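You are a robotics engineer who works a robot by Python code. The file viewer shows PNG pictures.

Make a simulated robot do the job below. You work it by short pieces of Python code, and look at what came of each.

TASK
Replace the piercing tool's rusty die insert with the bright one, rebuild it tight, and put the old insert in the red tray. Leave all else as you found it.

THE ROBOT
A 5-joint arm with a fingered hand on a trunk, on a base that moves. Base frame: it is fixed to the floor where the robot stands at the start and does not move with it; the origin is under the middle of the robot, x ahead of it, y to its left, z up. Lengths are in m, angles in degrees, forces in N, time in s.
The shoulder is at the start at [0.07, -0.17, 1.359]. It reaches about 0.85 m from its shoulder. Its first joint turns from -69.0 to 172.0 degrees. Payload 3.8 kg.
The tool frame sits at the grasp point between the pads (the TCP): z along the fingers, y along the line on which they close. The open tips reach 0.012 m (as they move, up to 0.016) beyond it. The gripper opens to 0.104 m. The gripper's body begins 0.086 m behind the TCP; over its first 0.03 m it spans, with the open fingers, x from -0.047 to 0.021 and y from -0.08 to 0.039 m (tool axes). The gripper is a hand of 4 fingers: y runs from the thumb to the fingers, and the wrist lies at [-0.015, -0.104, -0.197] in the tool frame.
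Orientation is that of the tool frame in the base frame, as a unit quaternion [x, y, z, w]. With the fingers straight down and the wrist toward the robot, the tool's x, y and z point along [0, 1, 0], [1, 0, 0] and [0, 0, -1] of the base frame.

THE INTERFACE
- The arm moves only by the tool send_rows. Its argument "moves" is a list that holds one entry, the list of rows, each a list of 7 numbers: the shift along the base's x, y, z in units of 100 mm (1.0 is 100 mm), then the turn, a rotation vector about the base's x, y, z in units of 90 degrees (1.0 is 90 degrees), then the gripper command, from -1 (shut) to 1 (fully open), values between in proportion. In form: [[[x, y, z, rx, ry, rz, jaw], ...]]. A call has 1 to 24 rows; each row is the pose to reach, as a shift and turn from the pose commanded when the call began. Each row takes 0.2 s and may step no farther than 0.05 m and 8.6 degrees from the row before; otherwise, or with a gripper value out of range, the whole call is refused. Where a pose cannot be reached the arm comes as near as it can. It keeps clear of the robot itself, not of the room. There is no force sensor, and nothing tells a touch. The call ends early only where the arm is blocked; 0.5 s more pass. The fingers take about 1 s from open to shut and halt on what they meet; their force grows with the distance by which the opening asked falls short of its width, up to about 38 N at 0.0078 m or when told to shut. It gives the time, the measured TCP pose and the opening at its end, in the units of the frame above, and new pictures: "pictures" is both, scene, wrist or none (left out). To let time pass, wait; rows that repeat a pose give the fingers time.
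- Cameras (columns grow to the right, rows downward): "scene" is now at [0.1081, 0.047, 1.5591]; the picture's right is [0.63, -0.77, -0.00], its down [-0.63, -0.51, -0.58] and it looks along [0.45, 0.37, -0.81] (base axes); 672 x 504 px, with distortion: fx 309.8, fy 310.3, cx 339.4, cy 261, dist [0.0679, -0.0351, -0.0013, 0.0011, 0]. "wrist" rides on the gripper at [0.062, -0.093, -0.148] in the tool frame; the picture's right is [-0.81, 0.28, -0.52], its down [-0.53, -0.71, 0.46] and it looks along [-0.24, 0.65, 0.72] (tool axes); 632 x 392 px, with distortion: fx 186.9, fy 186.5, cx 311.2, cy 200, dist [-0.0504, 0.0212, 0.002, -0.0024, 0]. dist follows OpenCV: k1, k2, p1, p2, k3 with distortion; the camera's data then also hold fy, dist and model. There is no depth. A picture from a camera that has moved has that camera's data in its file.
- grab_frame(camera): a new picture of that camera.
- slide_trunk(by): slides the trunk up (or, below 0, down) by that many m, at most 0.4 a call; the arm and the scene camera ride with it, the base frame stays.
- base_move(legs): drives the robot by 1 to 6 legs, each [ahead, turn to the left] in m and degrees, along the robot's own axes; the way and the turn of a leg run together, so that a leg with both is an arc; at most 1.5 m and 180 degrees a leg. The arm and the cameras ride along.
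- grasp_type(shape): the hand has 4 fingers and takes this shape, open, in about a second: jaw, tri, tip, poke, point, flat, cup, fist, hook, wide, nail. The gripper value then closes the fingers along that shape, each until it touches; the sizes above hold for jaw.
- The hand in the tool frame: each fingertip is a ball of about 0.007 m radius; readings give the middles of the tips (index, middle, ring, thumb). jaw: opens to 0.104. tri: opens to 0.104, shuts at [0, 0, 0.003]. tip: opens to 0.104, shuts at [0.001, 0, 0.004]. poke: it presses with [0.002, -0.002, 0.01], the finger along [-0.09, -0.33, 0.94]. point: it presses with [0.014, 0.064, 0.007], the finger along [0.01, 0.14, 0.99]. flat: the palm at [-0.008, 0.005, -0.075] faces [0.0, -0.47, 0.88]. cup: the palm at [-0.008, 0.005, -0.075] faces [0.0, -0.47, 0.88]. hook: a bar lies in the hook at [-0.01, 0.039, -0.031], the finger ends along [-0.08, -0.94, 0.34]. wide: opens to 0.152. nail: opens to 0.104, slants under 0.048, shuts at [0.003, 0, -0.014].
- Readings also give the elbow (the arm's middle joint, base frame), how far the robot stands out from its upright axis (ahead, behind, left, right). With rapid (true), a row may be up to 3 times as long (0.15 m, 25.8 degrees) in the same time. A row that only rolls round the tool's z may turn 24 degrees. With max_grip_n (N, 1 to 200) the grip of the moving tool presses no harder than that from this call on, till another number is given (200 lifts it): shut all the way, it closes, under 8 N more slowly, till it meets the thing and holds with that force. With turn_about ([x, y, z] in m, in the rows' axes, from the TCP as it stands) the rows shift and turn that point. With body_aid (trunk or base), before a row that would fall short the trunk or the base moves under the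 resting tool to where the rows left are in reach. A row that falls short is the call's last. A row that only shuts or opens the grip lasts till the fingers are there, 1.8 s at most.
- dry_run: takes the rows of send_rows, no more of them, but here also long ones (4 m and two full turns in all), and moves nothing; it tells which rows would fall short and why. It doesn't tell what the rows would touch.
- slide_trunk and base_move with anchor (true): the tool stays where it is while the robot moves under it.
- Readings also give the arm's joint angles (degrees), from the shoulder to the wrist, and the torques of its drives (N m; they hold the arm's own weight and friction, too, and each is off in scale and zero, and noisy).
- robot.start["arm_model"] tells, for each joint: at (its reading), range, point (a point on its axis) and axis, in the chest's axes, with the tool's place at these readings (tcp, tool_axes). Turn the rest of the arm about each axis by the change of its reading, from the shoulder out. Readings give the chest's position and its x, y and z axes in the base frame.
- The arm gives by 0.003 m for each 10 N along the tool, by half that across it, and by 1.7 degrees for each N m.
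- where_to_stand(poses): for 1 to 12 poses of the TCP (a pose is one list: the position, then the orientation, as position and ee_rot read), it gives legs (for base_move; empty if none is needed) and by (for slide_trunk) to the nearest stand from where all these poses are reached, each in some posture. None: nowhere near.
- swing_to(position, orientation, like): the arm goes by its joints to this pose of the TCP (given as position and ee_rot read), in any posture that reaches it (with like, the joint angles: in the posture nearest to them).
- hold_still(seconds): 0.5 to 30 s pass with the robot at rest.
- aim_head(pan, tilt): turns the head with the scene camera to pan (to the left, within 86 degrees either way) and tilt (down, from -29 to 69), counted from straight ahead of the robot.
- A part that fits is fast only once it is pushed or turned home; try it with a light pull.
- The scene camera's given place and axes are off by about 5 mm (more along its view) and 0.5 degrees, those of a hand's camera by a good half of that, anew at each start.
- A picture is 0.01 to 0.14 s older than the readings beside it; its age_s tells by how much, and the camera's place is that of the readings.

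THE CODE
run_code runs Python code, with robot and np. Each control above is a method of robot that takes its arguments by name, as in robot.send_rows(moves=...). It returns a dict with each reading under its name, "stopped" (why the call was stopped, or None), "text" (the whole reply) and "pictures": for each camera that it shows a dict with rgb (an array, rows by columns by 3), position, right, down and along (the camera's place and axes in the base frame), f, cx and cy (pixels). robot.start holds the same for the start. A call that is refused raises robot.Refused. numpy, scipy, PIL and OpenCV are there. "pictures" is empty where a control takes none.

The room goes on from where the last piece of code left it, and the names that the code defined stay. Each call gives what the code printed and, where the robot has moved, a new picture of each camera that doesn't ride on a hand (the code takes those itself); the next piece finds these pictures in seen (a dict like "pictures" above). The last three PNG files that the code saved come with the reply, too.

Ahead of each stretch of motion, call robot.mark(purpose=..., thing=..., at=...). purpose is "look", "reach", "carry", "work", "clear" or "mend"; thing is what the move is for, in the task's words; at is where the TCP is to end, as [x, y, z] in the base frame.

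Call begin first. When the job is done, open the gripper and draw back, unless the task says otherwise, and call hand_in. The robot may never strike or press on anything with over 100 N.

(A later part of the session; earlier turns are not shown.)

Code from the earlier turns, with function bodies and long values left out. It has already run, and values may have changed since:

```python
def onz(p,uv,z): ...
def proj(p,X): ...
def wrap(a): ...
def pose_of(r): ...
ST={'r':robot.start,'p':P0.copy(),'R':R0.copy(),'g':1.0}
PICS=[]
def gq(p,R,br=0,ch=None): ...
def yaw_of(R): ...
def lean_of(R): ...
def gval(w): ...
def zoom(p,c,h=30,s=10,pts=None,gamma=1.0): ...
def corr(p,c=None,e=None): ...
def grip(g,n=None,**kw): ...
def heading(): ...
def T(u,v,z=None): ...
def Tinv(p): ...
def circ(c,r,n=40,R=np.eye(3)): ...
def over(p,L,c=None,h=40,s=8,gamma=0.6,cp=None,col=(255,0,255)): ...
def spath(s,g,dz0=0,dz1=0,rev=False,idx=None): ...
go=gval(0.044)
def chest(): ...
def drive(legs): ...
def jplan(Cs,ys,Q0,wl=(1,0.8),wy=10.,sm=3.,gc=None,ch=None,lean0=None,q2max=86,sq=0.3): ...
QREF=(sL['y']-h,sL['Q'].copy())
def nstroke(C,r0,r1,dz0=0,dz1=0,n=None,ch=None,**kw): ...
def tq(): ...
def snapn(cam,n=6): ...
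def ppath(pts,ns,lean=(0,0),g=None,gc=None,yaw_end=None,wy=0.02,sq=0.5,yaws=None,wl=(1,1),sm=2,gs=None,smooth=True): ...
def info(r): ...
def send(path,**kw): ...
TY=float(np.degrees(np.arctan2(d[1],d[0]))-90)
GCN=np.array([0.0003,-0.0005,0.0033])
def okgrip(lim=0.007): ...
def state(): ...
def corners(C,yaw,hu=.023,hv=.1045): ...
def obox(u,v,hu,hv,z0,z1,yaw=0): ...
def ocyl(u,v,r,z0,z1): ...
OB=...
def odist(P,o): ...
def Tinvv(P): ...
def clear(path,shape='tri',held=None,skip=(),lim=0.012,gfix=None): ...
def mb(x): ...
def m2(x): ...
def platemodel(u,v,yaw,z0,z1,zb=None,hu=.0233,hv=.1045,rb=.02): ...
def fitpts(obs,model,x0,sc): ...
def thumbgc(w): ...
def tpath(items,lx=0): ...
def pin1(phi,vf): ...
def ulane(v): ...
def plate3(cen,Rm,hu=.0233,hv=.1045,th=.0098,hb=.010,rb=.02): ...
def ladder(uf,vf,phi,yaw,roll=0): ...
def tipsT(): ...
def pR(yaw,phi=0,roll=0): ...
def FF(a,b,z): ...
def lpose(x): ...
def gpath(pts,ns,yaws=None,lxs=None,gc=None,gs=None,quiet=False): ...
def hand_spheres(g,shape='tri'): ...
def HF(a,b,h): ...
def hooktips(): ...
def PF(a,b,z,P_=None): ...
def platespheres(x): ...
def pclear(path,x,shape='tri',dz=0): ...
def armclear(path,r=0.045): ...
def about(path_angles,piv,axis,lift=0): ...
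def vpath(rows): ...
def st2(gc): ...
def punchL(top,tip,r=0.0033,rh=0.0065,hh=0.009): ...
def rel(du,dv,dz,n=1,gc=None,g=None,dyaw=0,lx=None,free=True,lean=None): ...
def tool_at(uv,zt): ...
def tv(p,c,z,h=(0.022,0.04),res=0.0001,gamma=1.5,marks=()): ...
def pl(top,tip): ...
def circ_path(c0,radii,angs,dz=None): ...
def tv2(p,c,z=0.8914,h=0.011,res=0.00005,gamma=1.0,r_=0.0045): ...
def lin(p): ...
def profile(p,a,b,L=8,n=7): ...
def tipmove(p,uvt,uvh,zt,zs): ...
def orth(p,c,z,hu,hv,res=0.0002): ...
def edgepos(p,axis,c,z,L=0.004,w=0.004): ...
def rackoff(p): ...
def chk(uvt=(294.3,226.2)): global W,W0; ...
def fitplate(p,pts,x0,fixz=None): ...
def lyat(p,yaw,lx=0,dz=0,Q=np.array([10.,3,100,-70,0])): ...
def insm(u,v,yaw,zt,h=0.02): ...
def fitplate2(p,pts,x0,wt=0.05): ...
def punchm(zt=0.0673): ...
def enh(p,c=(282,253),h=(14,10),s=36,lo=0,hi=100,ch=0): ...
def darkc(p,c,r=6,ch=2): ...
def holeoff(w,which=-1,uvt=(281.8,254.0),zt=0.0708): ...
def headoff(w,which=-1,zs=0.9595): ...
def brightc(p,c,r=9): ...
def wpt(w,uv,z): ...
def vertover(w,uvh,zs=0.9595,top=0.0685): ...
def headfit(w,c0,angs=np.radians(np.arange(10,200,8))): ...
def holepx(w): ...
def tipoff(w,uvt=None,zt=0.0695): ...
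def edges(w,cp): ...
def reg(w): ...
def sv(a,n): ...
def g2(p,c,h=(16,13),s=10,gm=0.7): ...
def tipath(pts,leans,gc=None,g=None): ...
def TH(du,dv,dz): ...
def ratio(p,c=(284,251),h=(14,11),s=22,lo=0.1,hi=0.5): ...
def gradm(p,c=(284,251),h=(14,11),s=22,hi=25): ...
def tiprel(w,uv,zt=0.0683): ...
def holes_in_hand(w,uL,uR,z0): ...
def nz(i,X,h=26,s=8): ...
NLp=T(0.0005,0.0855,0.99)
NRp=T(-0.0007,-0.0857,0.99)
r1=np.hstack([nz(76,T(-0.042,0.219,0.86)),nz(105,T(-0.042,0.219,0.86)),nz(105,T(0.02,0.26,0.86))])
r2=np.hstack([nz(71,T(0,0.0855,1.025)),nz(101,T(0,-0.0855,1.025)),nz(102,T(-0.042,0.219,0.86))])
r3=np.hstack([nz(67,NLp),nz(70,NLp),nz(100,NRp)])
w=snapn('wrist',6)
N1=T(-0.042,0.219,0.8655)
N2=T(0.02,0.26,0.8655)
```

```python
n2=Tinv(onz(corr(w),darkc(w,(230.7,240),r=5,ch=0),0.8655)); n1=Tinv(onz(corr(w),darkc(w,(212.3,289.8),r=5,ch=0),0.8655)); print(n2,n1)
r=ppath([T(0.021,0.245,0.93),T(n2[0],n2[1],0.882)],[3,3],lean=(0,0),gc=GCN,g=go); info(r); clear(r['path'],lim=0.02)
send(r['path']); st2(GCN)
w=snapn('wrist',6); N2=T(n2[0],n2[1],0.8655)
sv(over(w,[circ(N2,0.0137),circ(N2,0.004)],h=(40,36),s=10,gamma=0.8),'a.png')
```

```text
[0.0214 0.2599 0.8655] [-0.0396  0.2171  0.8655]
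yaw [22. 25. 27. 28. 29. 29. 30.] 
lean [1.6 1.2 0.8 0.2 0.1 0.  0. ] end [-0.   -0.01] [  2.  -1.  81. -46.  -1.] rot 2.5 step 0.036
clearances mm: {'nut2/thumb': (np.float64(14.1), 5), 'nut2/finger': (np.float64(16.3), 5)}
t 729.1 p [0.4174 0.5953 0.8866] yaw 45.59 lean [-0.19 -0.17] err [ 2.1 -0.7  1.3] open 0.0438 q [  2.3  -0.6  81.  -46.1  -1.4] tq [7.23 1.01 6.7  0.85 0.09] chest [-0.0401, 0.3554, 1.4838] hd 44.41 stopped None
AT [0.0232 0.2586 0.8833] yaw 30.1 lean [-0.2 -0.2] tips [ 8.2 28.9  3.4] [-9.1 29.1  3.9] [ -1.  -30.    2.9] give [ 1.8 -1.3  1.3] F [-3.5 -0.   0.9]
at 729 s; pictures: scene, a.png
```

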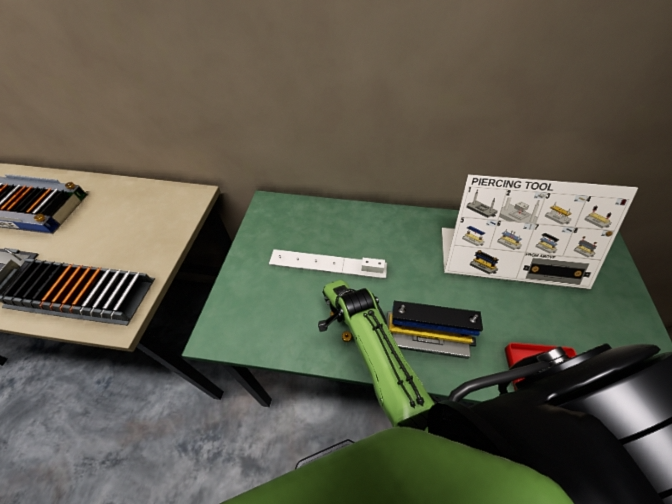

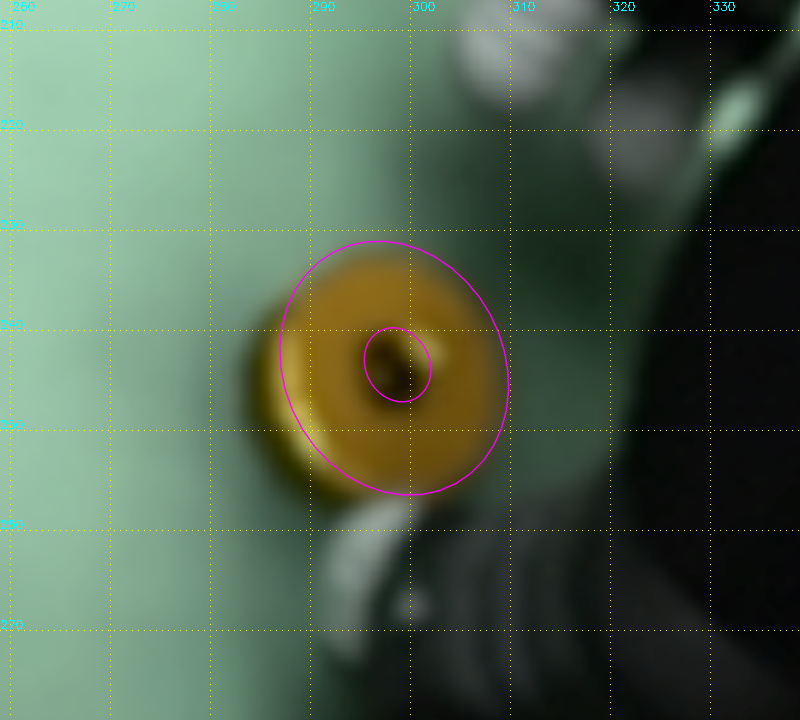

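```python
P,R=w['tcp']; nw=onz(corr(w),(298.3,244.4),0.865); d=Tinv(nw)-Tinv(P+R@GCN); print(Tinv(nw).round(4),(d*1000).round(1))
pa=rel(d[0]*1000,d[1]*1000,(0.8608-0.8825)*1000,n=3,gc=GCN); send(pa); st2(GCN); t0=tq()
send([(ST['p'],ST['R'],-1.)]*2,max_grip_n=14); st2(GCN)
w=snapn('wrist',6); sv(zoom(w,(310,238),(30,28),12,gamma=0.7),'a.png')
```

```text
[0.0206 0.2593 0.865 ] [ -2.7   0.7 -18.3]
yaw 30.2 lean [-0. -0.] q [  3.  -1.  76. -42.  -2.]
t 730.0 p [0.4128 0.5956 0.8644] yaw 45.69 lean [-0.06  0.15] err [ 0.2 -0.4  0.8] open 0.0437 q [  2.8  -0.9  75.8 -41.5  -1.5] tq [7.08 1.23 6.38 0.65 0.12] chest [-0.0401, 0.3557, 1.4838] hd 44.41 stopped None
AT [0.0189 0.2601 0.8611] yaw 30.2 lean [-0.1  0.1] tips [ 8.2 28.9  3.4] [-9.1 29.1  3.9] [ -1.  -30.    2.9] give [ 0.1 -0.4  0.8] F [-4.  -0.7  1.1]
t 732.1 p [0.4132 0.5954 0.8645] yaw 45.69 lean [-0.06  0.15] err [ 0.6 -0.6  0.9] open 0.019 q [  2.8  -0.9  75.8 -41.5  -1.5] tq [7.1  0.91 6.47 0.79 0.01] chest [-0.0399, 0.3556, 1.4838] hd 44.41 stopped None
AT [0.0192 0.2598 0.8612] yaw 30.2 lean [-0.1  0.1] tips [ 8.6 13.8  3.6] [-8.8 14.8  3.1] [  0.6 -18.3   2.9] give [ 0.5 -0.7  0.9] F [ 0.5  0.3 -0.3]
at 732 s; pictures: scene, a.png
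```

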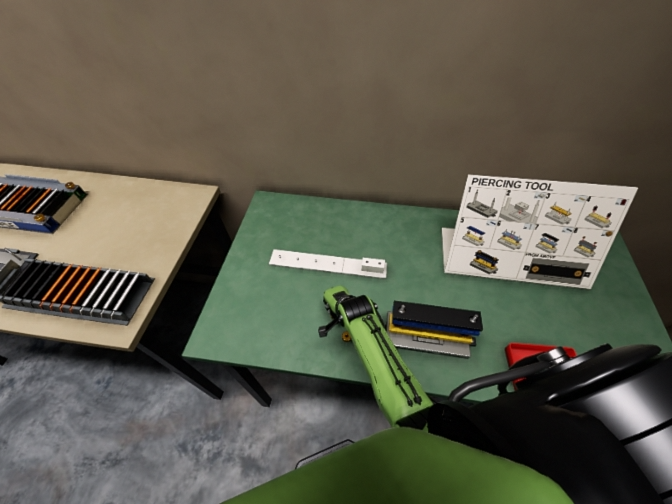

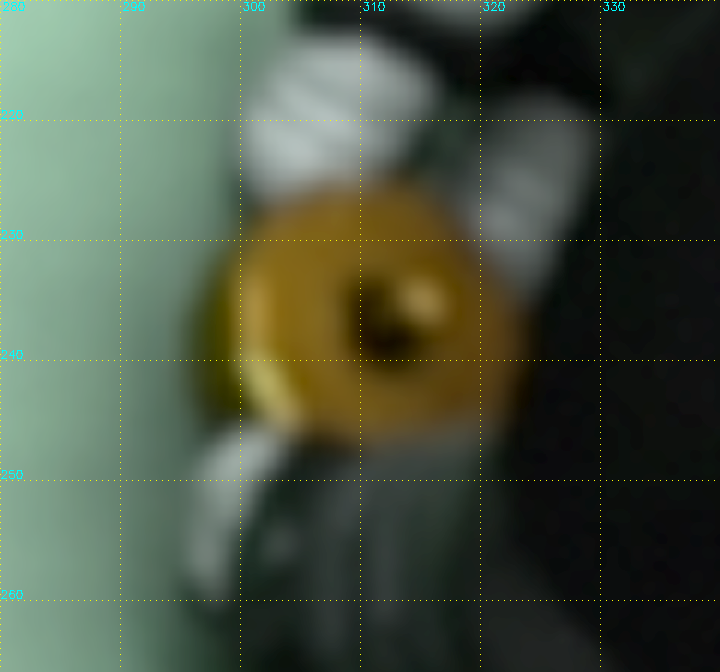

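```python
GN=tool_at((311.8,237.0),-0.0007); GN[2]=0.0033; print(GN)
heldN=np.array([[GN[0]+0.008*np.cos(a),GN[1]+0.008*np.sin(a),0.005,0.006] for a in np.linspace(0,2*np.pi,8,endpoint=False)])
del OB['nut2']
robot.mark(purpose="carry",thing="brass nut",at=[float(x) for x in T(-0.0007,-0.0857,1.002)])
r=ppath([T(0.019,0.255,0.90),T(0.015,0.215,0.99),T(0.01,0.15,1.04),T(0.0,-0.04,1.045),T(-0.0007,-0.0857,1.034)],[2,3,2,5,2],lean=(0,0),gc=GN,g=-1); info(r); clear(r['path'],held=heldN,gfix=gval(0.02),lim=0.03); armclear(r['path'])
send(r['path'],max_grip_n=14); st2(GN)
w=snapn('wrist',8); SR=T(-0.0007,-0.0857,1.001)
sv(over(w,[circ(SR,0.004),circ(SR-[0,0,0.0195],0.0085)],c=(300,242),h=(32,28),s=14,gamma=0.7),'a.png')
```

```text
[-0.0015  0.0006  0.0033]
yaw [ 30.  30.  30.  28.  26.  24.  19.  12.   5.  -3. -13. -25. -41. -56. -73.] 
lean [0.  0.  0.1 0.1 0.  0.3 0.  0.3 0.  0.  0.1 0.1 1.  1.3 2.8] end [-2.79  0.04] [ -13.   39.  115. -112.  107.] rot 16.8 step 0.041
clearances mm: {'table/finger': (np.float64(9.0), 0), 'table/HELD': (np.float64(9.0), 0), 'table/thumb': (np.float64(10.0), 0), 'studR/HELD': (np.float64(23.1), 13), 'studR/thumb': (np.float64(26.2), 13), 'studR/finger': (np.float64(27.0), 13)}
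forearm (np.float64(0.0935), 'black', 0)
t 736.4 p [0.4878 0.2574 1.0382] yaw -57.22 lean [-2.8  -0.23] err [ 1.1 -1.   0.9] open 0.0179 q [ -13.    38.9  114.9 -112.3  107. ] tq [ 3.34 11.69  5.08 -0.18  0.06] chest [-0.0395, 0.3558, 1.4838] hd 44.41 stopped None
AT [ 0.0001 -0.087   1.0349] yaw -72.7 lean [-2.8 -0.2] tips [ 8.6 13.8  3.6] [-8.6 14.8  4.3] [  0.6 -18.3   2.9] give [ 0.8 -1.2  0.9] F [  8.4 -14.8   7. ]
at 736 s; pictures: scene, a.png
```

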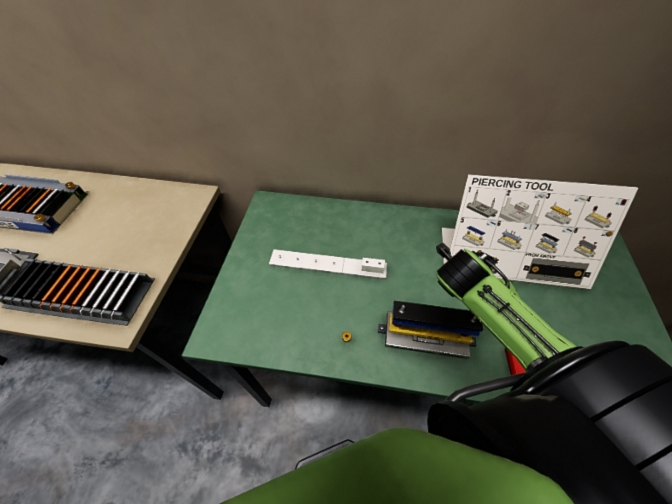

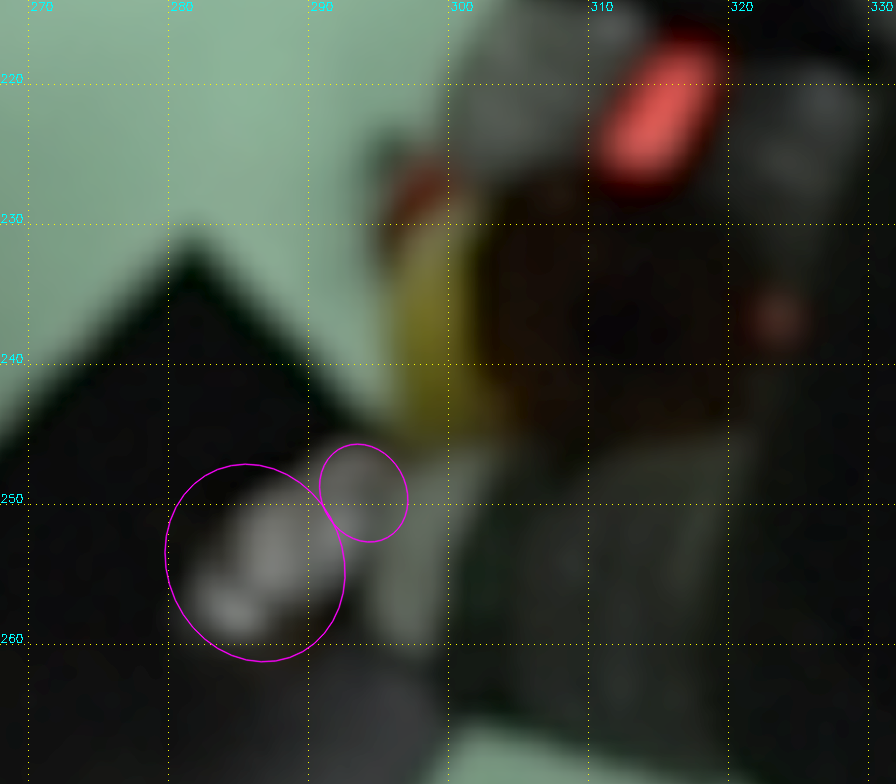

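```python
NR=T(-0.0007,-0.0857,0.9925)
for dz in (0.0,0.008,0.025):
    s=nstroke(NR,20,-113,dz,dz,gc=GN); print(dz,'rel',(s['y']-heading()).round(0)); print(' lx',s['t'][:,0].round(1)); print(' ly',s['t'][:,1].round(1))
print(s['Q'].round(0))
sv(enh(w,c=(292,250),h=(16,14),s=26,ch=1,hi=130),'a.png')
```

```text
0.0 rel [  20.   12.    4.   -3.  -11.  -19.  -27.  -35.  -43.  -50.  -58.  -66.  -74.  -82.  -90.  -97. -105. -113.]
 lx [-3.1 -1.4 -0.6 -0.6 -1.  -1.6 -2.2 -2.6 -2.7 -2.6 -2.1 -1.6 -1.  -0.5 -0.1  0.  -0.1 -0.5]
 ly [-3.9 -2.8 -2.1 -1.6 -1.2 -0.8 -0.5 -0.3 -0.3 -0.2 -0.2 -0.1 -0.1 -0.  -0.   0.   0.   0.1]
0.008 rel [  20.   12.    4.   -3.  -11.  -19.  -27.  -35.  -43.  -50.  -58.  -66.  -74.  -82.  -90.  -97. -105. -113.]
 lx [ 1.3  2.6  2.7  2.   0.9 -0.4 -1.6 -2.5 -3.  -3.  -2.7 -2.2 -1.6 -1.1 -0.7 -0.5 -0.6 -1. ]
 ly [-2.3 -1.8 -1.6 -1.3 -0.9 -0.5 -0.2  0.   0.1  0.   0.  -0.   0.   0.   0.   0.1  0.1  0.1]
0.025 rel [  20.   12.    4.   -3.  -11.  -19.  -27.  -35.  -43.  -50.  -58.  -66.  -74.  -82.  -90.  -97. -105. -113.]
 lx [ 8.8  7.   5.4  3.7  1.9  0.  -1.7 -3.  -3.9 -4.1 -4.  -3.6 -3.  -2.5 -2.  -1.7 -1.5 -1.5]
 ly [-19.3 -16.3 -13.2 -10.4  -7.8  -5.6  -3.9  -2.6  -1.8  -1.2  -0.7  -0.3   0.2   0.7   1.3   2.    2.8   3.9]
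[[ -57.   86.  116.  -31.   57.]
 [ -57.   86.  116.  -32.   66.]
 [ -56.   86.  116.  -34.   74.]
 [ -56.   84.  116.  -36.   80.]
 [ -54.   81.  117.  -39.   85.]
 [ -52.   77.  117.  -44.   89.]
 [ -49.   72.  118.  -49.   90.]
 [ -45.   66.  119.  -55.   91.]
 [ -42.   61.  120.  -62.   91.]
 [ -38.   56.  121.  -69.   91.]
 [ -34.   52.  121.  -76.   92.]
 [ -30.   48.  120.  -83.   94.]
 [ -26.   46.  119.  -89.   96.]
 [ -23.   43.  118.  -95.  100.]
 [ -20.   41.  117. -100.  103.]
 [ -17.   39.  115. -105.  108.]
 [ -14.   38.  113. -109.  112.]
 [ -12.   36.  111. -113.  118.]]
at 736 s; pictures: a.png
```

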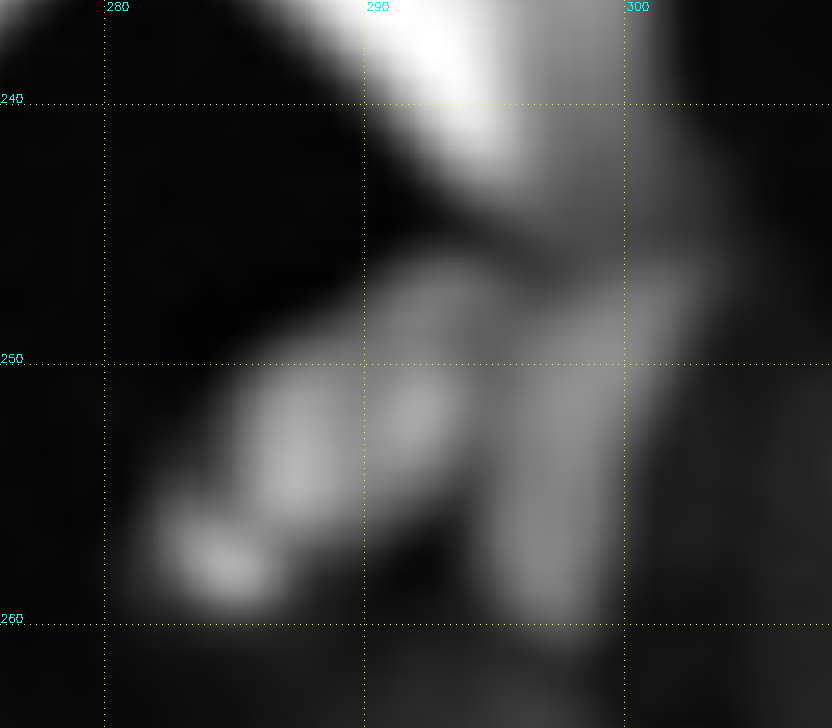

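```python
w_ref=w
GNB=GN+[0,0,0.0075]   # middle of the nut's underside
def npose(X,relyaw,gc=None,Q=None,wl=(1,0.8),lean0=None):
    Q=gq(ST['p'],ST['R'])[1] if Q is None else Q
    s=jplan(np.array([X]),np.array([relyaw+heading()]),Q[None],gc=GNB if gc is None else gc,wl=wl,lean0=lean0); assert s['e']<3e-4; return s
pa=[];Q=None
for z,ry in ((1.018,-100.5),(1.009,-99),(1.0035,-98)):
    s=npose(T(-0.0012,-0.0850,z),ry,Q=Q); Q=s['Q'][0]; pa.append((s['P'][0],s['R'][0],-1.)); print(s['t'].round(1))
send(pa,max_grip_n=14); st2(GNB); t0=tq()
w=snapn('wrist',8)
def two(w,c=(300,238),h=(26,26),s=12): return over(w,[circ(SR,0.004),circ(SR-[0,0,0.0195],0.0085)]+platemodel(0,0,-0.4,0.9814,0.9815)[:-2],c=c,h=h,s=s,gamma=0.55)
sv(np.hstack([two(w_ref),two(w)]),'a.png')
```

```text
[[-2.1 -0. ]]
[[-1.5 -0. ]]
[[-1.2 -0. ]]
t 737.6 p [0.4862 0.2578 1.0157] yaw -53.89 lean [-1.2  -0.39] err [ 0.3 -1.2  1.4] open 0.0176 q [ -14.8   38.   112.7 -106.3  105.3] tq [ 3.   10.17  4.76 -0.13  0.08] chest [-0.0396, 0.3554, 1.4838] hd 44.41 stopped None
AT [-0.0013 -0.0863  1.0049] yaw -69.4 lean [-1.2 -0.4] tips [ 8.6 13.8  3.6] [-8.6 14.8  4.3] [  0.6 -18.3   2.9] give [-0.  -1.3  1.4] F [  7.6 -13.3   4.6]
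at 738 s; pictures: scene, a.png
```

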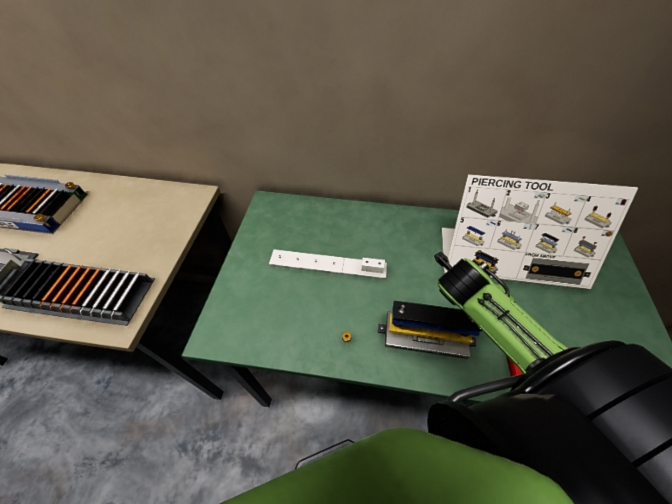

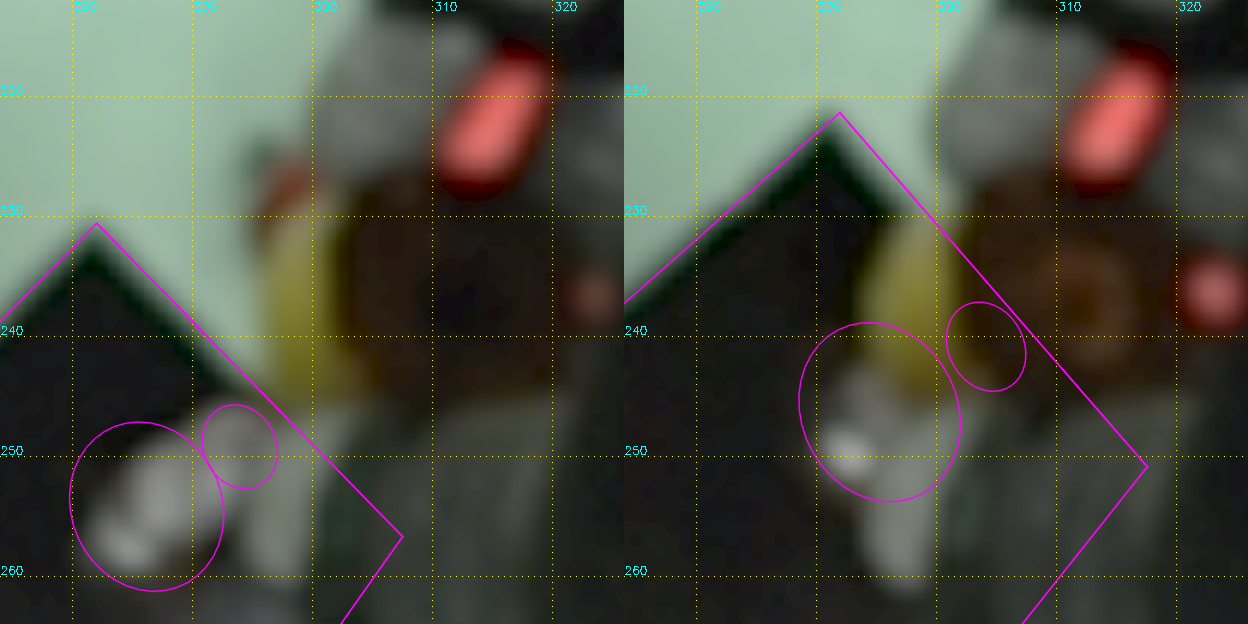

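```python
CX=np.array([-0.0001,-0.0844])
pa=[];Q=None
for z,ry in ((1.002,-97.5),(0.999,-97),(0.996,-96.5)):
    s=npose(T(*CX,z),ry,Q=Q); Q=s['Q'][0]; pa.append((s['P'][0],s['R'][0],-1.))
send(pa,max_grip_n=14); st2(GNB)
w=snapn('wrist',8)
sv(two(w,s=16),'a.png')
```

```text
t 738.5 p [0.4869 0.2585 1.0063] yaw -52.19 lean [-0.69 -0.11] err [ 0.1 -1.3 -0.5] open 0.0176 q [ -15.6   37.8  111.9 -103.6  104.5] tq [ 2.08 10.93  4.61 -0.05  0.13] chest [-0.0398, 0.3553, 1.4838] hd 44.41 stopped None
AT [-0.0004 -0.0857  0.9955] yaw -67.7 lean [-0.7 -0.1] tips [ 8.6 13.8  3.6] [-8.6 14.8  4.3] [  0.6 -18.3   2.9] give [-0.3 -1.3 -0.5] F [ 1.2 -1.  -0.7]
at 739 s; pictures: scene, a.png
```

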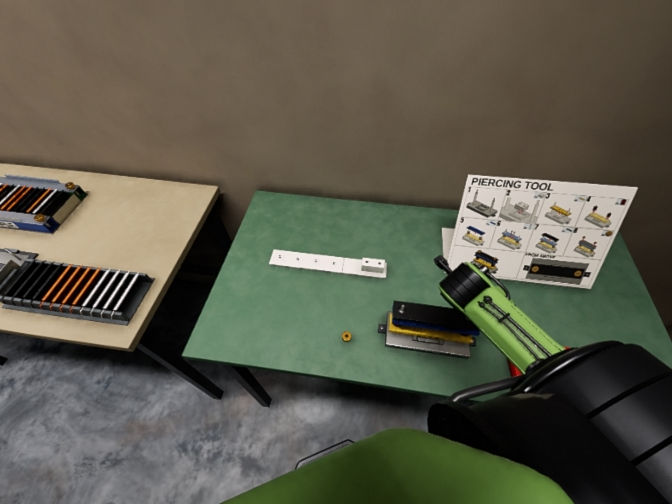

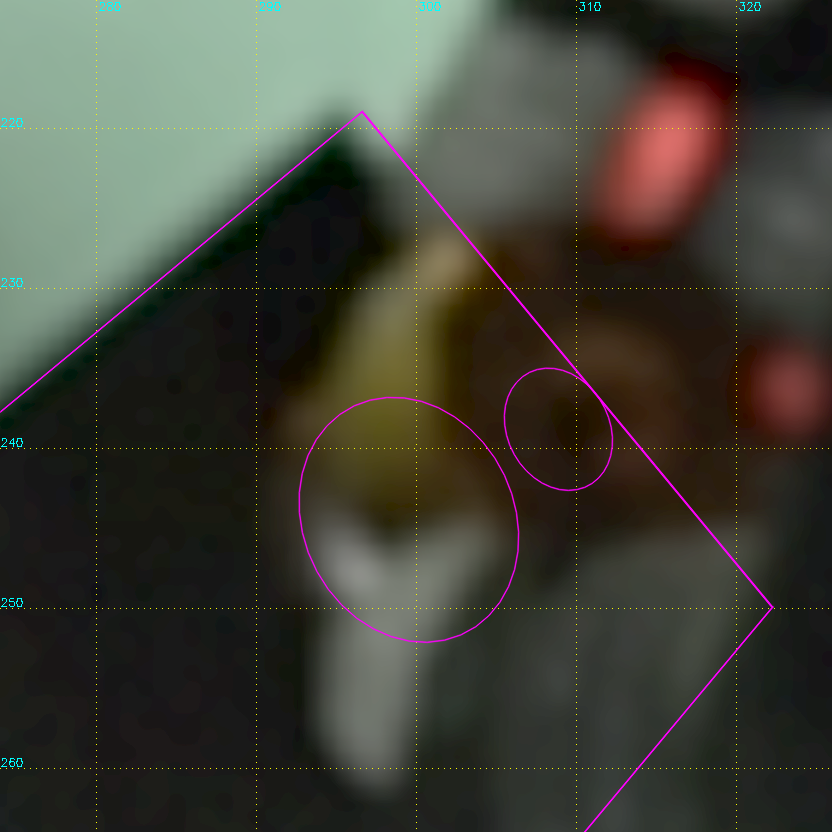

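```python
t0=tq(); pa=[];Q=None
for z,ry in ((0.9925,-96),(0.989,-95.5)):
    s=npose(T(*CX,z),ry,Q=Q); Q=s['Q'][0]; pa.append((s['P'][0],s['R'][0],-1.))
send(pa,max_grip_n=14); st2(GNB)
w=snapn('wrist',8)
sv(two(w,s=16),'a.png')
```

```text
t 739.4 p [0.4866 0.2576 1.002 ] yaw -50.99 lean [-0.25  0.03] err [-0.2 -2.2  2.2] open 0.0175 q [ -16.1   37.7  111.2 -101.6  104.1] tq [0.8  8.74 4.53 0.1  0.  ] chest [-0.0401, 0.3551, 1.4839] hd 44.40 stopped None
AT [-0.0009 -0.0865  0.9912] yaw -66.5 lean [-0.3  0. ] tips [ 8.6 13.8  3.6] [-8.8 16.1  3.5] [  0.  -17.5   2.1] give [-0.8 -2.   2.2] F [-2.8  2.3 -3.7]
at 739 s; pictures: scene, a.png
```

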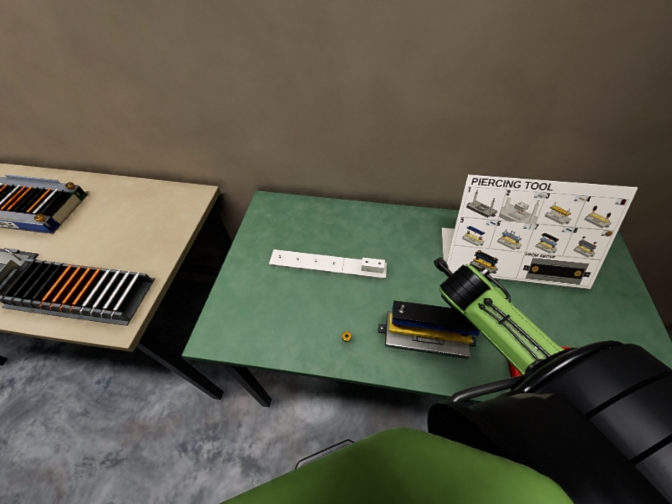

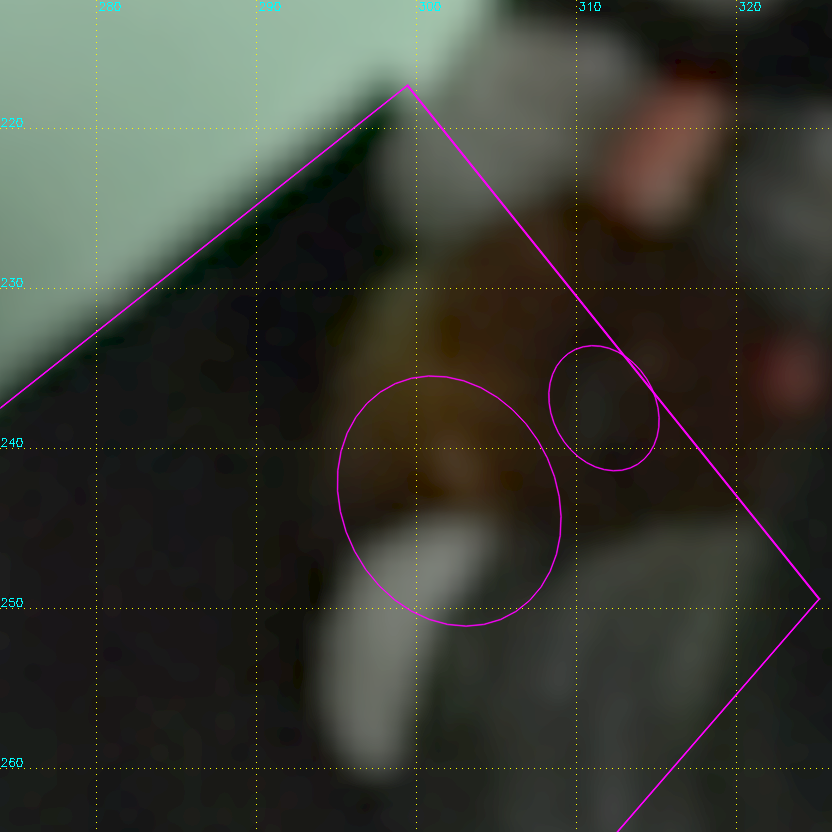

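```python
robot.mark(purpose="work",thing="brass nut",at=[float(x) for x in T(-0.0007,-0.0857,0.9958)])
pa=[];Q=None
for ry in (-101.5,-107.5,-113):
    s=npose(T(-0.0003,-0.0846,0.9893),ry,Q=Q); Q=s['Q'][0]; pa.append((s['P'][0],s['R'][0],-1.))
send(pa,max_grip_n=14); st2(GNB)
send([(ST['p'],ST['R'],go)])
print(Tinv(ST['p']+ST['R']@GCN))
def back(C,z0,r0=20):
    """open hand swings back to the stroke's start, and onto the axis C"""
    a=ST['p']+ST['R']@GCN; rr=yaw_of(ST['R'])-heading(); n=int(np.ceil(abs(r0-rr)/8.1))+1; rl=np.linspace(rr,r0,n); k=np.minimum(1,np.linspace(0,3,n))[:,None]
    Q0=np.stack([np.interp(rl,QREF[0],QREF[1][:,j]) for j in range(5)],1)
    s=jplan(a+(C+[0,0,z0]-a)*k,rl+heading(),Q0,gc=GCN); assert s['e']<3e-4; send(spath(s,go))
back(NR,0.005); st2(GCN)
w=snapn('wrist',8); sv(zoom(w,(310,238),(30,28),12,gamma=0.6),'a.png')
```

```text
t 740.4 p [0.4871 0.2575 1.002 ] yaw -68.44 lean [-0.56 -0.11] err [ 0.1 -1.8  1.9] open 0.018 q [  -9.3   34.5  105.9 -112.   113.8] tq [3.35 7.06 4.34 0.18 0.05] chest [-0.0398, 0.3552, 1.4838] hd 44.40 stopped None
AT [-0.0007 -0.0864  0.9912] yaw -83.9 lean [-0.6 -0.1] tips [ 7.7 14.1  4. ] [-8.8 16.1  3.5] [  0.  -17.5   2.1] give [-0.4 -1.8  1.9] F [-2.7  4.7 -3.6]
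t 741.9 p [0.4863 0.2598 1.0004] yaw -68.44 lean [-0.56 -0.11] err [-0.7  0.5  0.3] open 0.0447 q [  -9.5   34.4  105.8 -111.9  114. ] tq [ 4.31 10.56  4.57 -0.2   0.13] chest [-0.0399, 0.3555, 1.4838] hd 44.42 stopped None
[ 0.0013 -0.0833  0.9968]
t 746.3 p [0.4862 0.2566 1.0014] yaw 64.24 lean [-1.04 -3.53] err [ 0.1 -0.7  0.6] open 0.0447 q [-54.6  80.1 101.3  -1.7  62.1] tq [2.39 9.88 1.54 0.25 0.14] chest [-0.0398, 0.3554, 1.4838] hd 44.41 stopped None
AT [-0.0008 -0.0864  0.9981] yaw 48.7 lean [-1.  -3.5] tips [ 8.  29.5  4.6] [-8.9 29.   3.9] [  0.1 -29.9   2.9] give [-0.1 -0.7  0.6] F [ 0.3 -3.2  2.5]
at 746 s; pictures: scene, a.png
```

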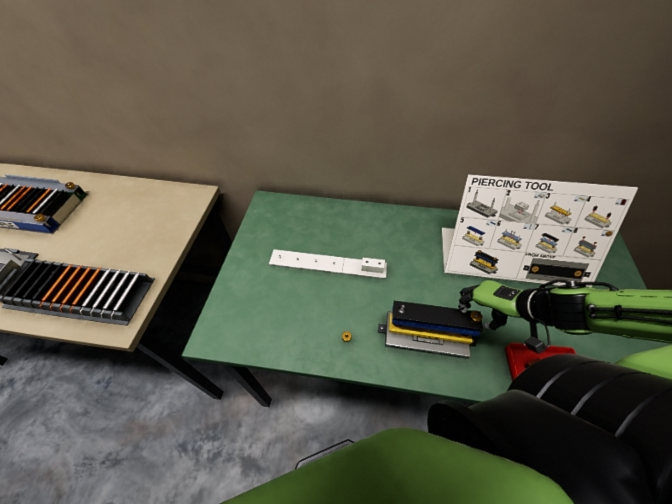

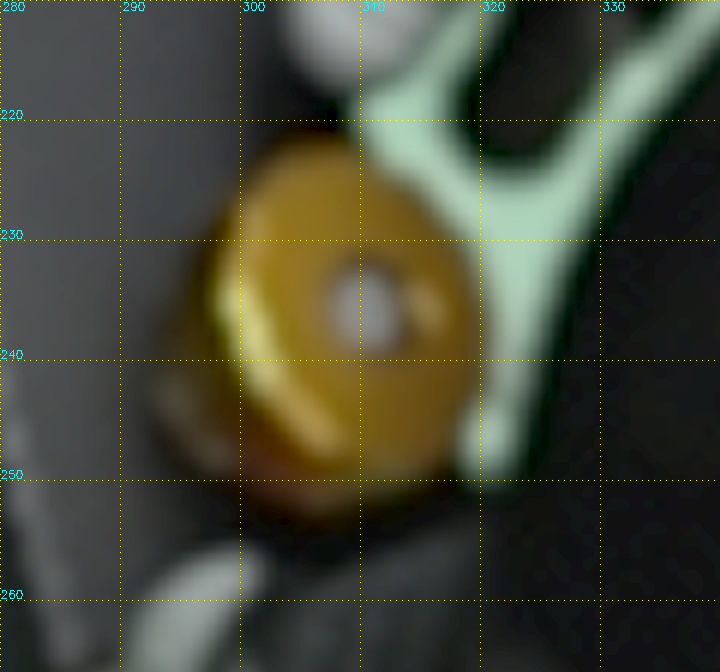

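```python
NRc=T(-0.0009,-0.0852,0.9925); WN=[w]
def fwd(C,z0,z1,r1=-113,F=14,n=None):
    """close, then turn clockwise"""
    grip(-1,F); assert okgrip(0.0045),ST['r']['fingertips']
    a=ST['p']+ST['R']@GCN; rr=yaw_of(ST['R'])-heading(); n=n or int(np.ceil(abs(r1-rr)/8.1))+1; rl=np.linspace(rr,r1,n); k=np.minimum(1,np.linspace(0,4,n))[:,None]
    Q0=np.stack([np.interp(rl,QREF[0],QREF[1][:,j]) for j in range(5)],1); tg=C+np.outer(np.linspace(z0,z1,n),[0,0,1])
    s=jplan(a+(tg-a)*k,rl+heading(),Q0,gc=GCN); assert s['e']<3e-4; send(spath(s,-1)); st2(GCN); return okgrip()
for z0,z1,zn in ((0.004,0.0035,0.0045),(0.0037,0.003,0.004)):
    ok=fwd(NRc,z0,z1); assert ok
    send([(ST['p'],ST['R'],go)]); back(NRc,zn); WN.append(snapn('wrist',8))
sv(np.hstack([zoom(p,(308,237),(16,18),12,gamma=0.6) for p in WN]),'a.png')
```

```text
t 748.2 p [0.4862 0.2568 1.0011] yaw 64.37 lean [-0.9  -3.44] err [ 0.1 -0.5  0.3] open 0.0202 q [-54.6  80.1 101.3  -1.8  62.2] tq [1.18 9.92 1.41 0.45 0.06] chest [-0.0404, 0.3547, 1.4845] hd 44.42 stopped None
[[0.0093, 0.0165, 0.0031], [-0.0084, 0.0144, 0.0034], [-0.0246, -0.0069, -0.0606], [-0.0001, -0.0171, 0.0018]]
t 752.1 p [0.4846 0.2571 1.001 ] yaw -68.68 lean [-0.56 -0.11] err [-0.8  0.2  1.7] open 0.0179 q [  -9.8   34.4  105.9 -111.7  114.3] tq [3.58 9.32 3.94 0.01 0.09] chest [-0.0424, 0.354, 1.4845] hd 44.41 stopped None
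AT [-0.0016 -0.0848  0.9977] yaw -84.2 lean [-0.6 -0.1] tips [ 8.4 16.4  3.9] [-8.1 12.5  3.6] [ -0.1 -17.1   1.8] give [-0.7  0.4  1.7] F [-0.5  1.6 -1.8]
t 753.6 p [0.4851 0.2579 0.9995] yaw -68.68 lean [-0.54 -0.22] err [-0.3  1.   0.2] open 0.0432 q [  -9.7   34.3  105.8 -111.7  114.1] tq [ 4.07 11.    4.48 -0.18  0.15] chest [-0.0421, 0.3538, 1.4845] hd 44.41 stopped None
t 757.4 p [0.4844 0.2588 1.0004] yaw 64.74 lean [-2.06 -3.42] err [-1.4  1.1  0.1] open 0.0432 q [-53.9  78.7 101.1  -1.1  60.6] tq [2.03 9.46 1.23 0.4  0.08] chest [-0.0403, 0.3544, 1.4825] hd 44.41 stopped None
t 759.1 p [0.4845 0.2588 1.0001] yaw 64.40 lean [-1.95 -3.43] err [-1.3  1.1 -0.2] open 0.0171 q [-53.9  78.6 101.   -1.1  60.8] tq [ 1.81 10.2   1.01  0.27  0.09] chest [-0.0399, 0.3556, 1.485] hd 44.42 stopped None
[[0.0094, 0.0138, 0.0041], [-0.0094, 0.014, 0.0042], [-0.0253, -0.0072, -0.0602], [0.0006, -0.019, 0.003]]
t 762.9 p [0.4856 0.2568 0.9981] yaw -68.55 lean [-0.68 -0.13] err [ 0.2 -0.1 -0.7] open 0.0168 q [  -9.8   34.4  105.9 -111.6  114.1] tq [ 2.86  8.55  4.84 -0.3   0.04] chest [-0.0394, 0.3553, 1.4852] hd 44.41 stopped None
AT [-0.0007 -0.0853  0.9948] yaw -84.1 lean [-0.7 -0.1] tips [ 9.4 13.8  4.1] [-9.3 13.4  4.7] [  0.6 -19.    3. ] give [ 0.2 -0.1 -0.7] F [-3.5  2.8  0.3]
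t 764.4 p [0.4859 0.2574 0.9986] yaw -68.57 lean [-0.56 -0.11] err [ 0.5  0.5 -0.2] open 0.0445 q [  -9.7   34.3  105.6 -111.4  114. ] tq [ 3.41 10.72  5.06 -0.23  0.12] chest [-0.0403, 0.3552, 1.4852] hd 44.41 stopped None
t 768.3 p [0.4858 0.258  0.9999] yaw 64.64 lean [-1.94 -3.91] err [0.  0.3 0.1] open 0.0445 q [-53.8  78.5 101.2  -1.5  60.2] tq [ 1.32 10.97  1.58  0.25  0.15] chest [-0.0417, 0.3538, 1.4844] hd 44.41 stopped None
at 768 s; pictures: scene, a.png
```

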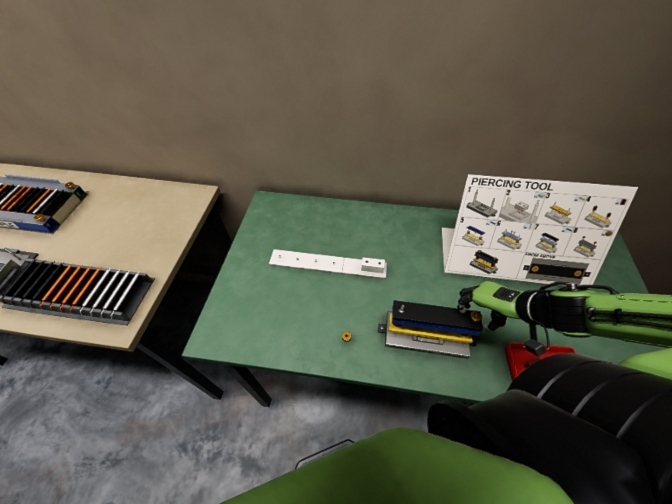

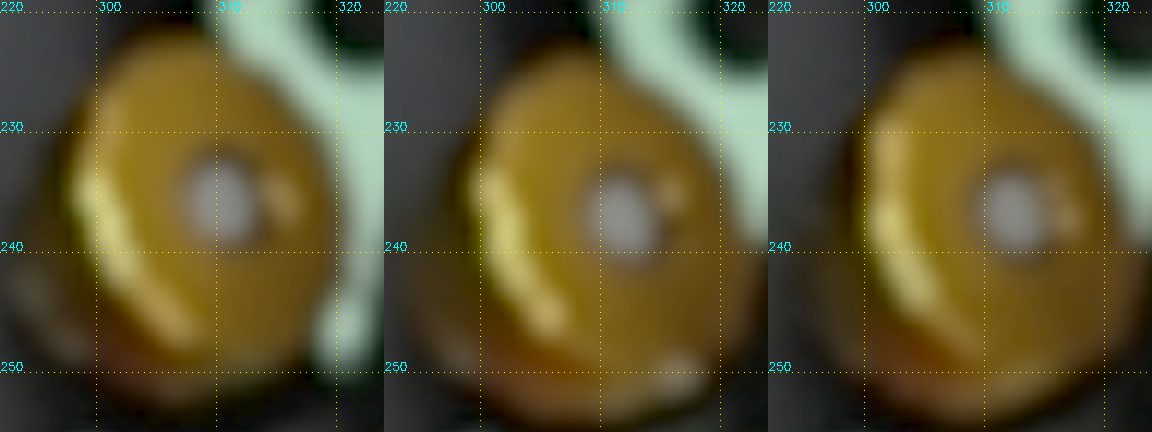

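```python
def studarea(p):
    f=p['rgb'].astype(float); b=f[228:246,303:320,2]; ref=np.median(b); m=np.clip(b-ref-4,0,None); m[:,15:]=0; Y,X=np.mgrid[228:246,303:320]; top=np.sort(m.ravel())[-4:].mean()
    return round(m.sum()/top,1),round((m*X).sum()/m.sum(),2),round((m*Y).sum()/m.sum(),2)
for z0,z1,zn in ((0.003,0.0025,0.003),(0.0025,0.002,0.0025)):
    ok=fwd(NRc,z0,z1); assert ok
    send([(ST['p'],ST['R'],go)]); back(NRc,zn); WN.append(snapn('wrist',8))
print([studarea(p) for p in WN])
sv(np.hstack([zoom(p,(309,237),(13,17),9,gamma=0.6) for p in WN]),'a.png')
```

```text
t 770.7 p [0.4862 0.2583 0.9998] yaw 64.38 lean [-1.81 -3.82] err [ 0.4  0.6 -0. ] open 0.0186 q [-53.9  78.7 101.4  -1.8  60.5] tq [ 1.37 10.76  2.35  0.72  0.21] chest [-0.0397, 0.3541, 1.4835] hd 44.41 stopped None
[[0.0089, 0.0153, 0.0038], [-0.0088, 0.0135, 0.0038], [-0.0254, -0.0044, -0.0645], [-0.0002, -0.019, 0.0033]]
t 775.3 p [0.4858 0.2572 0.9986] yaw -68.68 lean [-0.68 -0.13] err [0.4 0.3 0.3] open 0.0185 q [  -9.5   34.4  105.5 -111.7  114.1] tq [ 2.83 10.95  3.37 -0.14  0.12] chest [-0.0419, 0.3551, 1.4827] hd 44.41 stopped None
AT [-0.0004 -0.085   0.9953] yaw -84.2 lean [-0.7 -0.1] tips [ 8.9 15.3  3.8] [-8.3 13.9  3.4] [ -0.2 -19.    3.3] give [0.5 0.2 0.3] F [ 1.2 -1.4 -1.7]
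t 776.6 p [0.4856 0.2562 0.9963] yaw -68.68 lean [-0.54 -0.22] err [ 0.2 -0.7 -2. ] open 0.0443 q [  -9.6   34.3  105.3 -111.5  114.1] tq [ 3.88 10.76  4.6  -0.19  0.07] chest [-0.0414, 0.355, 1.4837] hd 44.41 stopped None
t 780.4 p [0.485  0.2585 0.9988] yaw 64.52 lean [-2.55 -4.01] err [-0.7  0.8 -0. ] open 0.0445 q [-53.4  77.7 100.8  -1.   59.5] tq [ 2.19  9.62  1.05  0.36 -0.01] chest [-0.0415, 0.3548, 1.4839] hd 44.41 stopped None
t 782.3 p [0.4861 0.2579 0.9989] yaw 64.30 lean [-2.7  -4.09] err [0.4 0.2 0.1] open 0.0197 q [-53.3  77.4 100.7  -1.1  59.3] tq [ 1.8  10.23  2.28  0.54  0.08] chest [-0.0402, 0.3547, 1.4837] hd 44.41 stopped None
[[0.0091, 0.0157, 0.0041], [-0.0089, 0.0148, 0.0027], [-0.025, -0.0071, -0.0598], [0.0004, -0.0178, 0.0032]]
t 786.0 p [0.4844 0.2583 0.9978] yaw -68.32 lean [-0.43 -0.2 ] err [-1.   1.4 -0. ] open 0.0188 q [  -9.8   34.2  105.5 -111.1  113.9] tq [4.18 9.7  4.27 0.26 0.22] chest [-0.0407, 0.3555, 1.4853] hd 44.41 stopped None
AT [-0.0015 -0.0836  0.9945] yaw -83.8 lean [-0.4 -0.2] tips [ 9.1 15.7  4.1] [-9.8 13.9  2.8] [  0.3 -16.6   2.8] give [-0.6  1.6 -0. ] F [ 1.1  1.9 -1.4]
t 787.4 p [0.485  0.2573 0.9969] yaw -68.32 lean [-0.45 -0.09] err [-0.4  0.4 -0.9] open 0.0433 q [  -9.9   34.2  105.4 -111.1  114. ] tq [ 3.51 10.56  4.59 -0.15  0.11] chest [-0.0402, 0.355, 1.4853] hd 44.41 stopped None
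t 791.4 p [0.4872 0.2577 0.9994] yaw 64.43 lean [-2.85 -4.29] err [1.5 0.  1.1] open 0.0436 q [-53.1  77.1 100.8  -1.1  58.9] tq [ 1.32 10.97  1.62  0.28  0.14] chest [-0.0408, 0.3551, 1.4835] hd 44.41 stopped None
[(np.float64(32.0), np.float64(309.81), np.float64(236.43)), (np.float64(34.4), np.float64(310.22), np.float64(237.57)), (np.float64(37.3), np.float64(309.89), np.float64(237.59)), (np.float64(34.6), np.float64(310.48), np.float64(236.6)), (np.float64(36.0), np.float64(310.86), np.float64(236.77))]
at 791 s; pictures: scene, a.png
```

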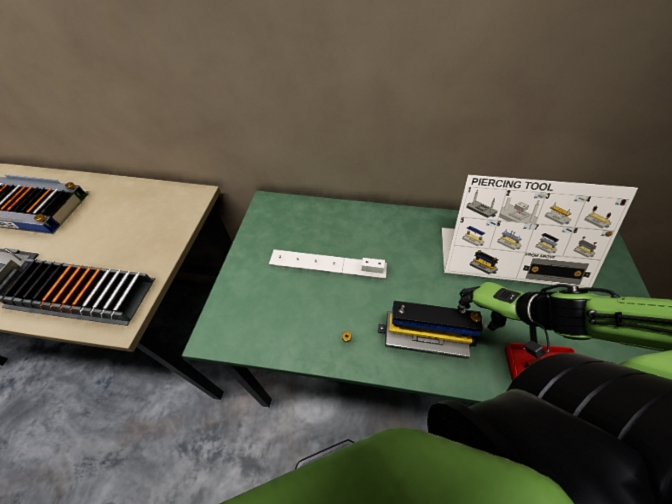

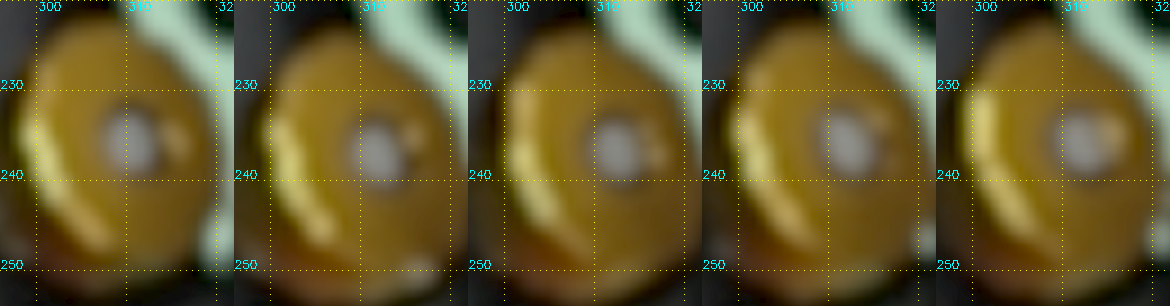

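```python
import io,contextlib
def quiet(f,*a,**k):
    with contextlib.redirect_stdout(io.StringIO()): return f(*a,**k)
def stroke(C,z0,z1,zn,r0=20,r1=-113,F=14,lim=0.0022):
    quiet(grip,-1,F); f0=np.array(ST['r']['fingertips']); 
    if not okgrip(0.0045): print('bad grip',f0); return False
    a=ST['p']+ST['R']@GCN; rr=yaw_of(ST['R'])-heading(); n=int(np.ceil(abs(r1-rr)/8.1))+1; rl=np.linspace(rr,r1,n); k=np.minimum(1,np.linspace(0,4,n))[:,None]
    Q0=np.stack([np.interp(rl,QREF[0],QREF[1][:,j]) for j in range(5)],1); tg=C+np.outer(np.linspace(z0,z1,n),[0,0,1])
    s=jplan(a+(tg-a)*k,rl+heading(),Q0,gc=GCN); assert s['e']<3e-4; quiet(send,spath(s,-1))
    f1=np.array(ST['r']['fingertips']); P,R=pose_of(ST['r'])
    print('tips0',(f0[[0,1,3]]*1000).round(1).tolist(),'tips1',(f1[[0,1,3]]*1000).round(1).tolist(),'yaw lag %.1f'%wrap(yaw_of(R)-yaw_of(ST['R'])),'z %.4f'%(P+R@GCN)[2],'tq4 %.2f'%tq()[4],ST['r']['stopped'])
    if abs(f1[3,0]-f0[3,0])>lim or not okgrip(): print('RESISTANCE'); return False
    quiet(send,[(ST['p'],ST['R'],go)]); quiet(back,C,zn,r0); WN.append(snapn('wrist',8)); return True
for z in (0.002,0.0016,0.0012,0.0008):
    if not stroke(NRc,z+0.0003,z,z): break
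sv(np.hstack([zoom(p,(309,237),(13,17),9,gamma=0.6) for p in WN[-5:]]),'a.png')
```

```text
tips0 [[8.9, 14.8, 4.1], [-10.3, 15.6, 4.2], [-0.4, -20.1, 2.4]] tips1 [[9.7, 13.7, 4.7], [-9.8, 14.1, 3.0], [0.1, -17.2, 3.1]] yaw lag 0.3 z 0.9942 tq4 0.16 None
tips0 [[9.5, 16.7, 3.2], [-9.0, 16.8, 3.0], [0.4, -16.5, 3.5]] tips1 [[7.6, 16.2, 2.6], [-8.6, 14.2, 2.9], [-1.3, -17.6, 3.2]] yaw lag 0.1 z 0.9926 tq4 0.16 None
tips0 [[8.6, 15.2, 5.2], [-9.1, 14.1, 4.0], [-0.8, -19.8, 3.4]] tips1 [[8.7, 14.2, 3.5], [-9.0, 13.8, 4.2], [-0.8, -19.8, 3.4]] yaw lag 0.4 z 0.9935 tq4 0.14 None
tips0 [[8.8, 15.6, 3.7], [-8.0, 14.8, 3.7], [-0.5, -18.6, 2.7]] tips1 [[8.9, 15.0, 4.3], [-9.2, 13.1, 4.0], [-0.5, -18.6, 2.7]] yaw lag 0.3 z 0.9926 tq4 0.21 None
at 834 s; pictures: scene, a.png
```

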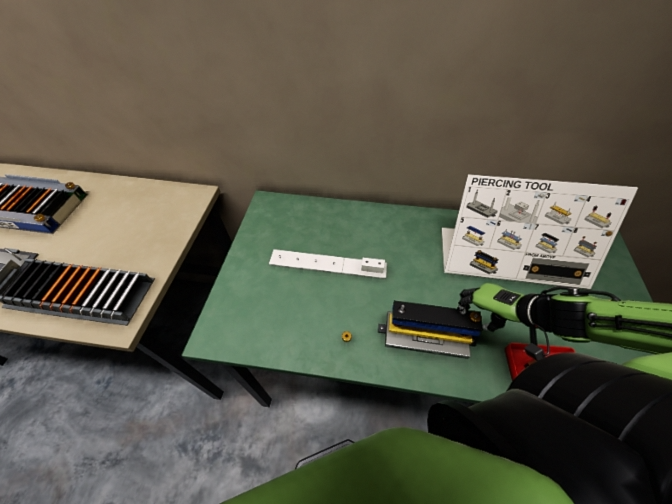

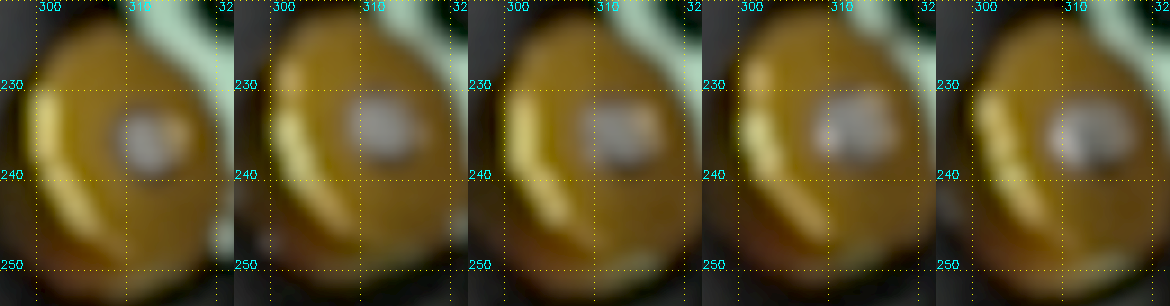

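```python
for z in (0.0005,0.0002):
    if not stroke(NRc,z+0.0003,z,z): break
sv(np.hstack([zoom(p,(310,237),(13,17),9,gamma=0.6) for p in WN[-3:]+[PICS[80],PICS[87]]]),'a.png')
```

```text
tips0 [[9.2, 13.7, 3.9], [-8.6, 14.1, 3.9], [0.6, -18.5, 3.2]] tips1 [[9.2, 13.7, 3.9], [-8.4, 14.4, 4.2], [0.2, -20.1, 3.5]] yaw lag 0.0 z 0.9922 tq4 0.02 None
tips0 [[8.4, 14.9, 3.9], [-8.8, 14.8, 4.1], [-0.4, -19.1, 2.7]] tips1 [[8.7, 13.8, 5.1], [-9.1, 14.0, 2.5], [0.6, -19.2, 2.4]] yaw lag -0.2 z 0.9923 tq4 0.00 None
at 856 s; pictures: scene, a.png
```

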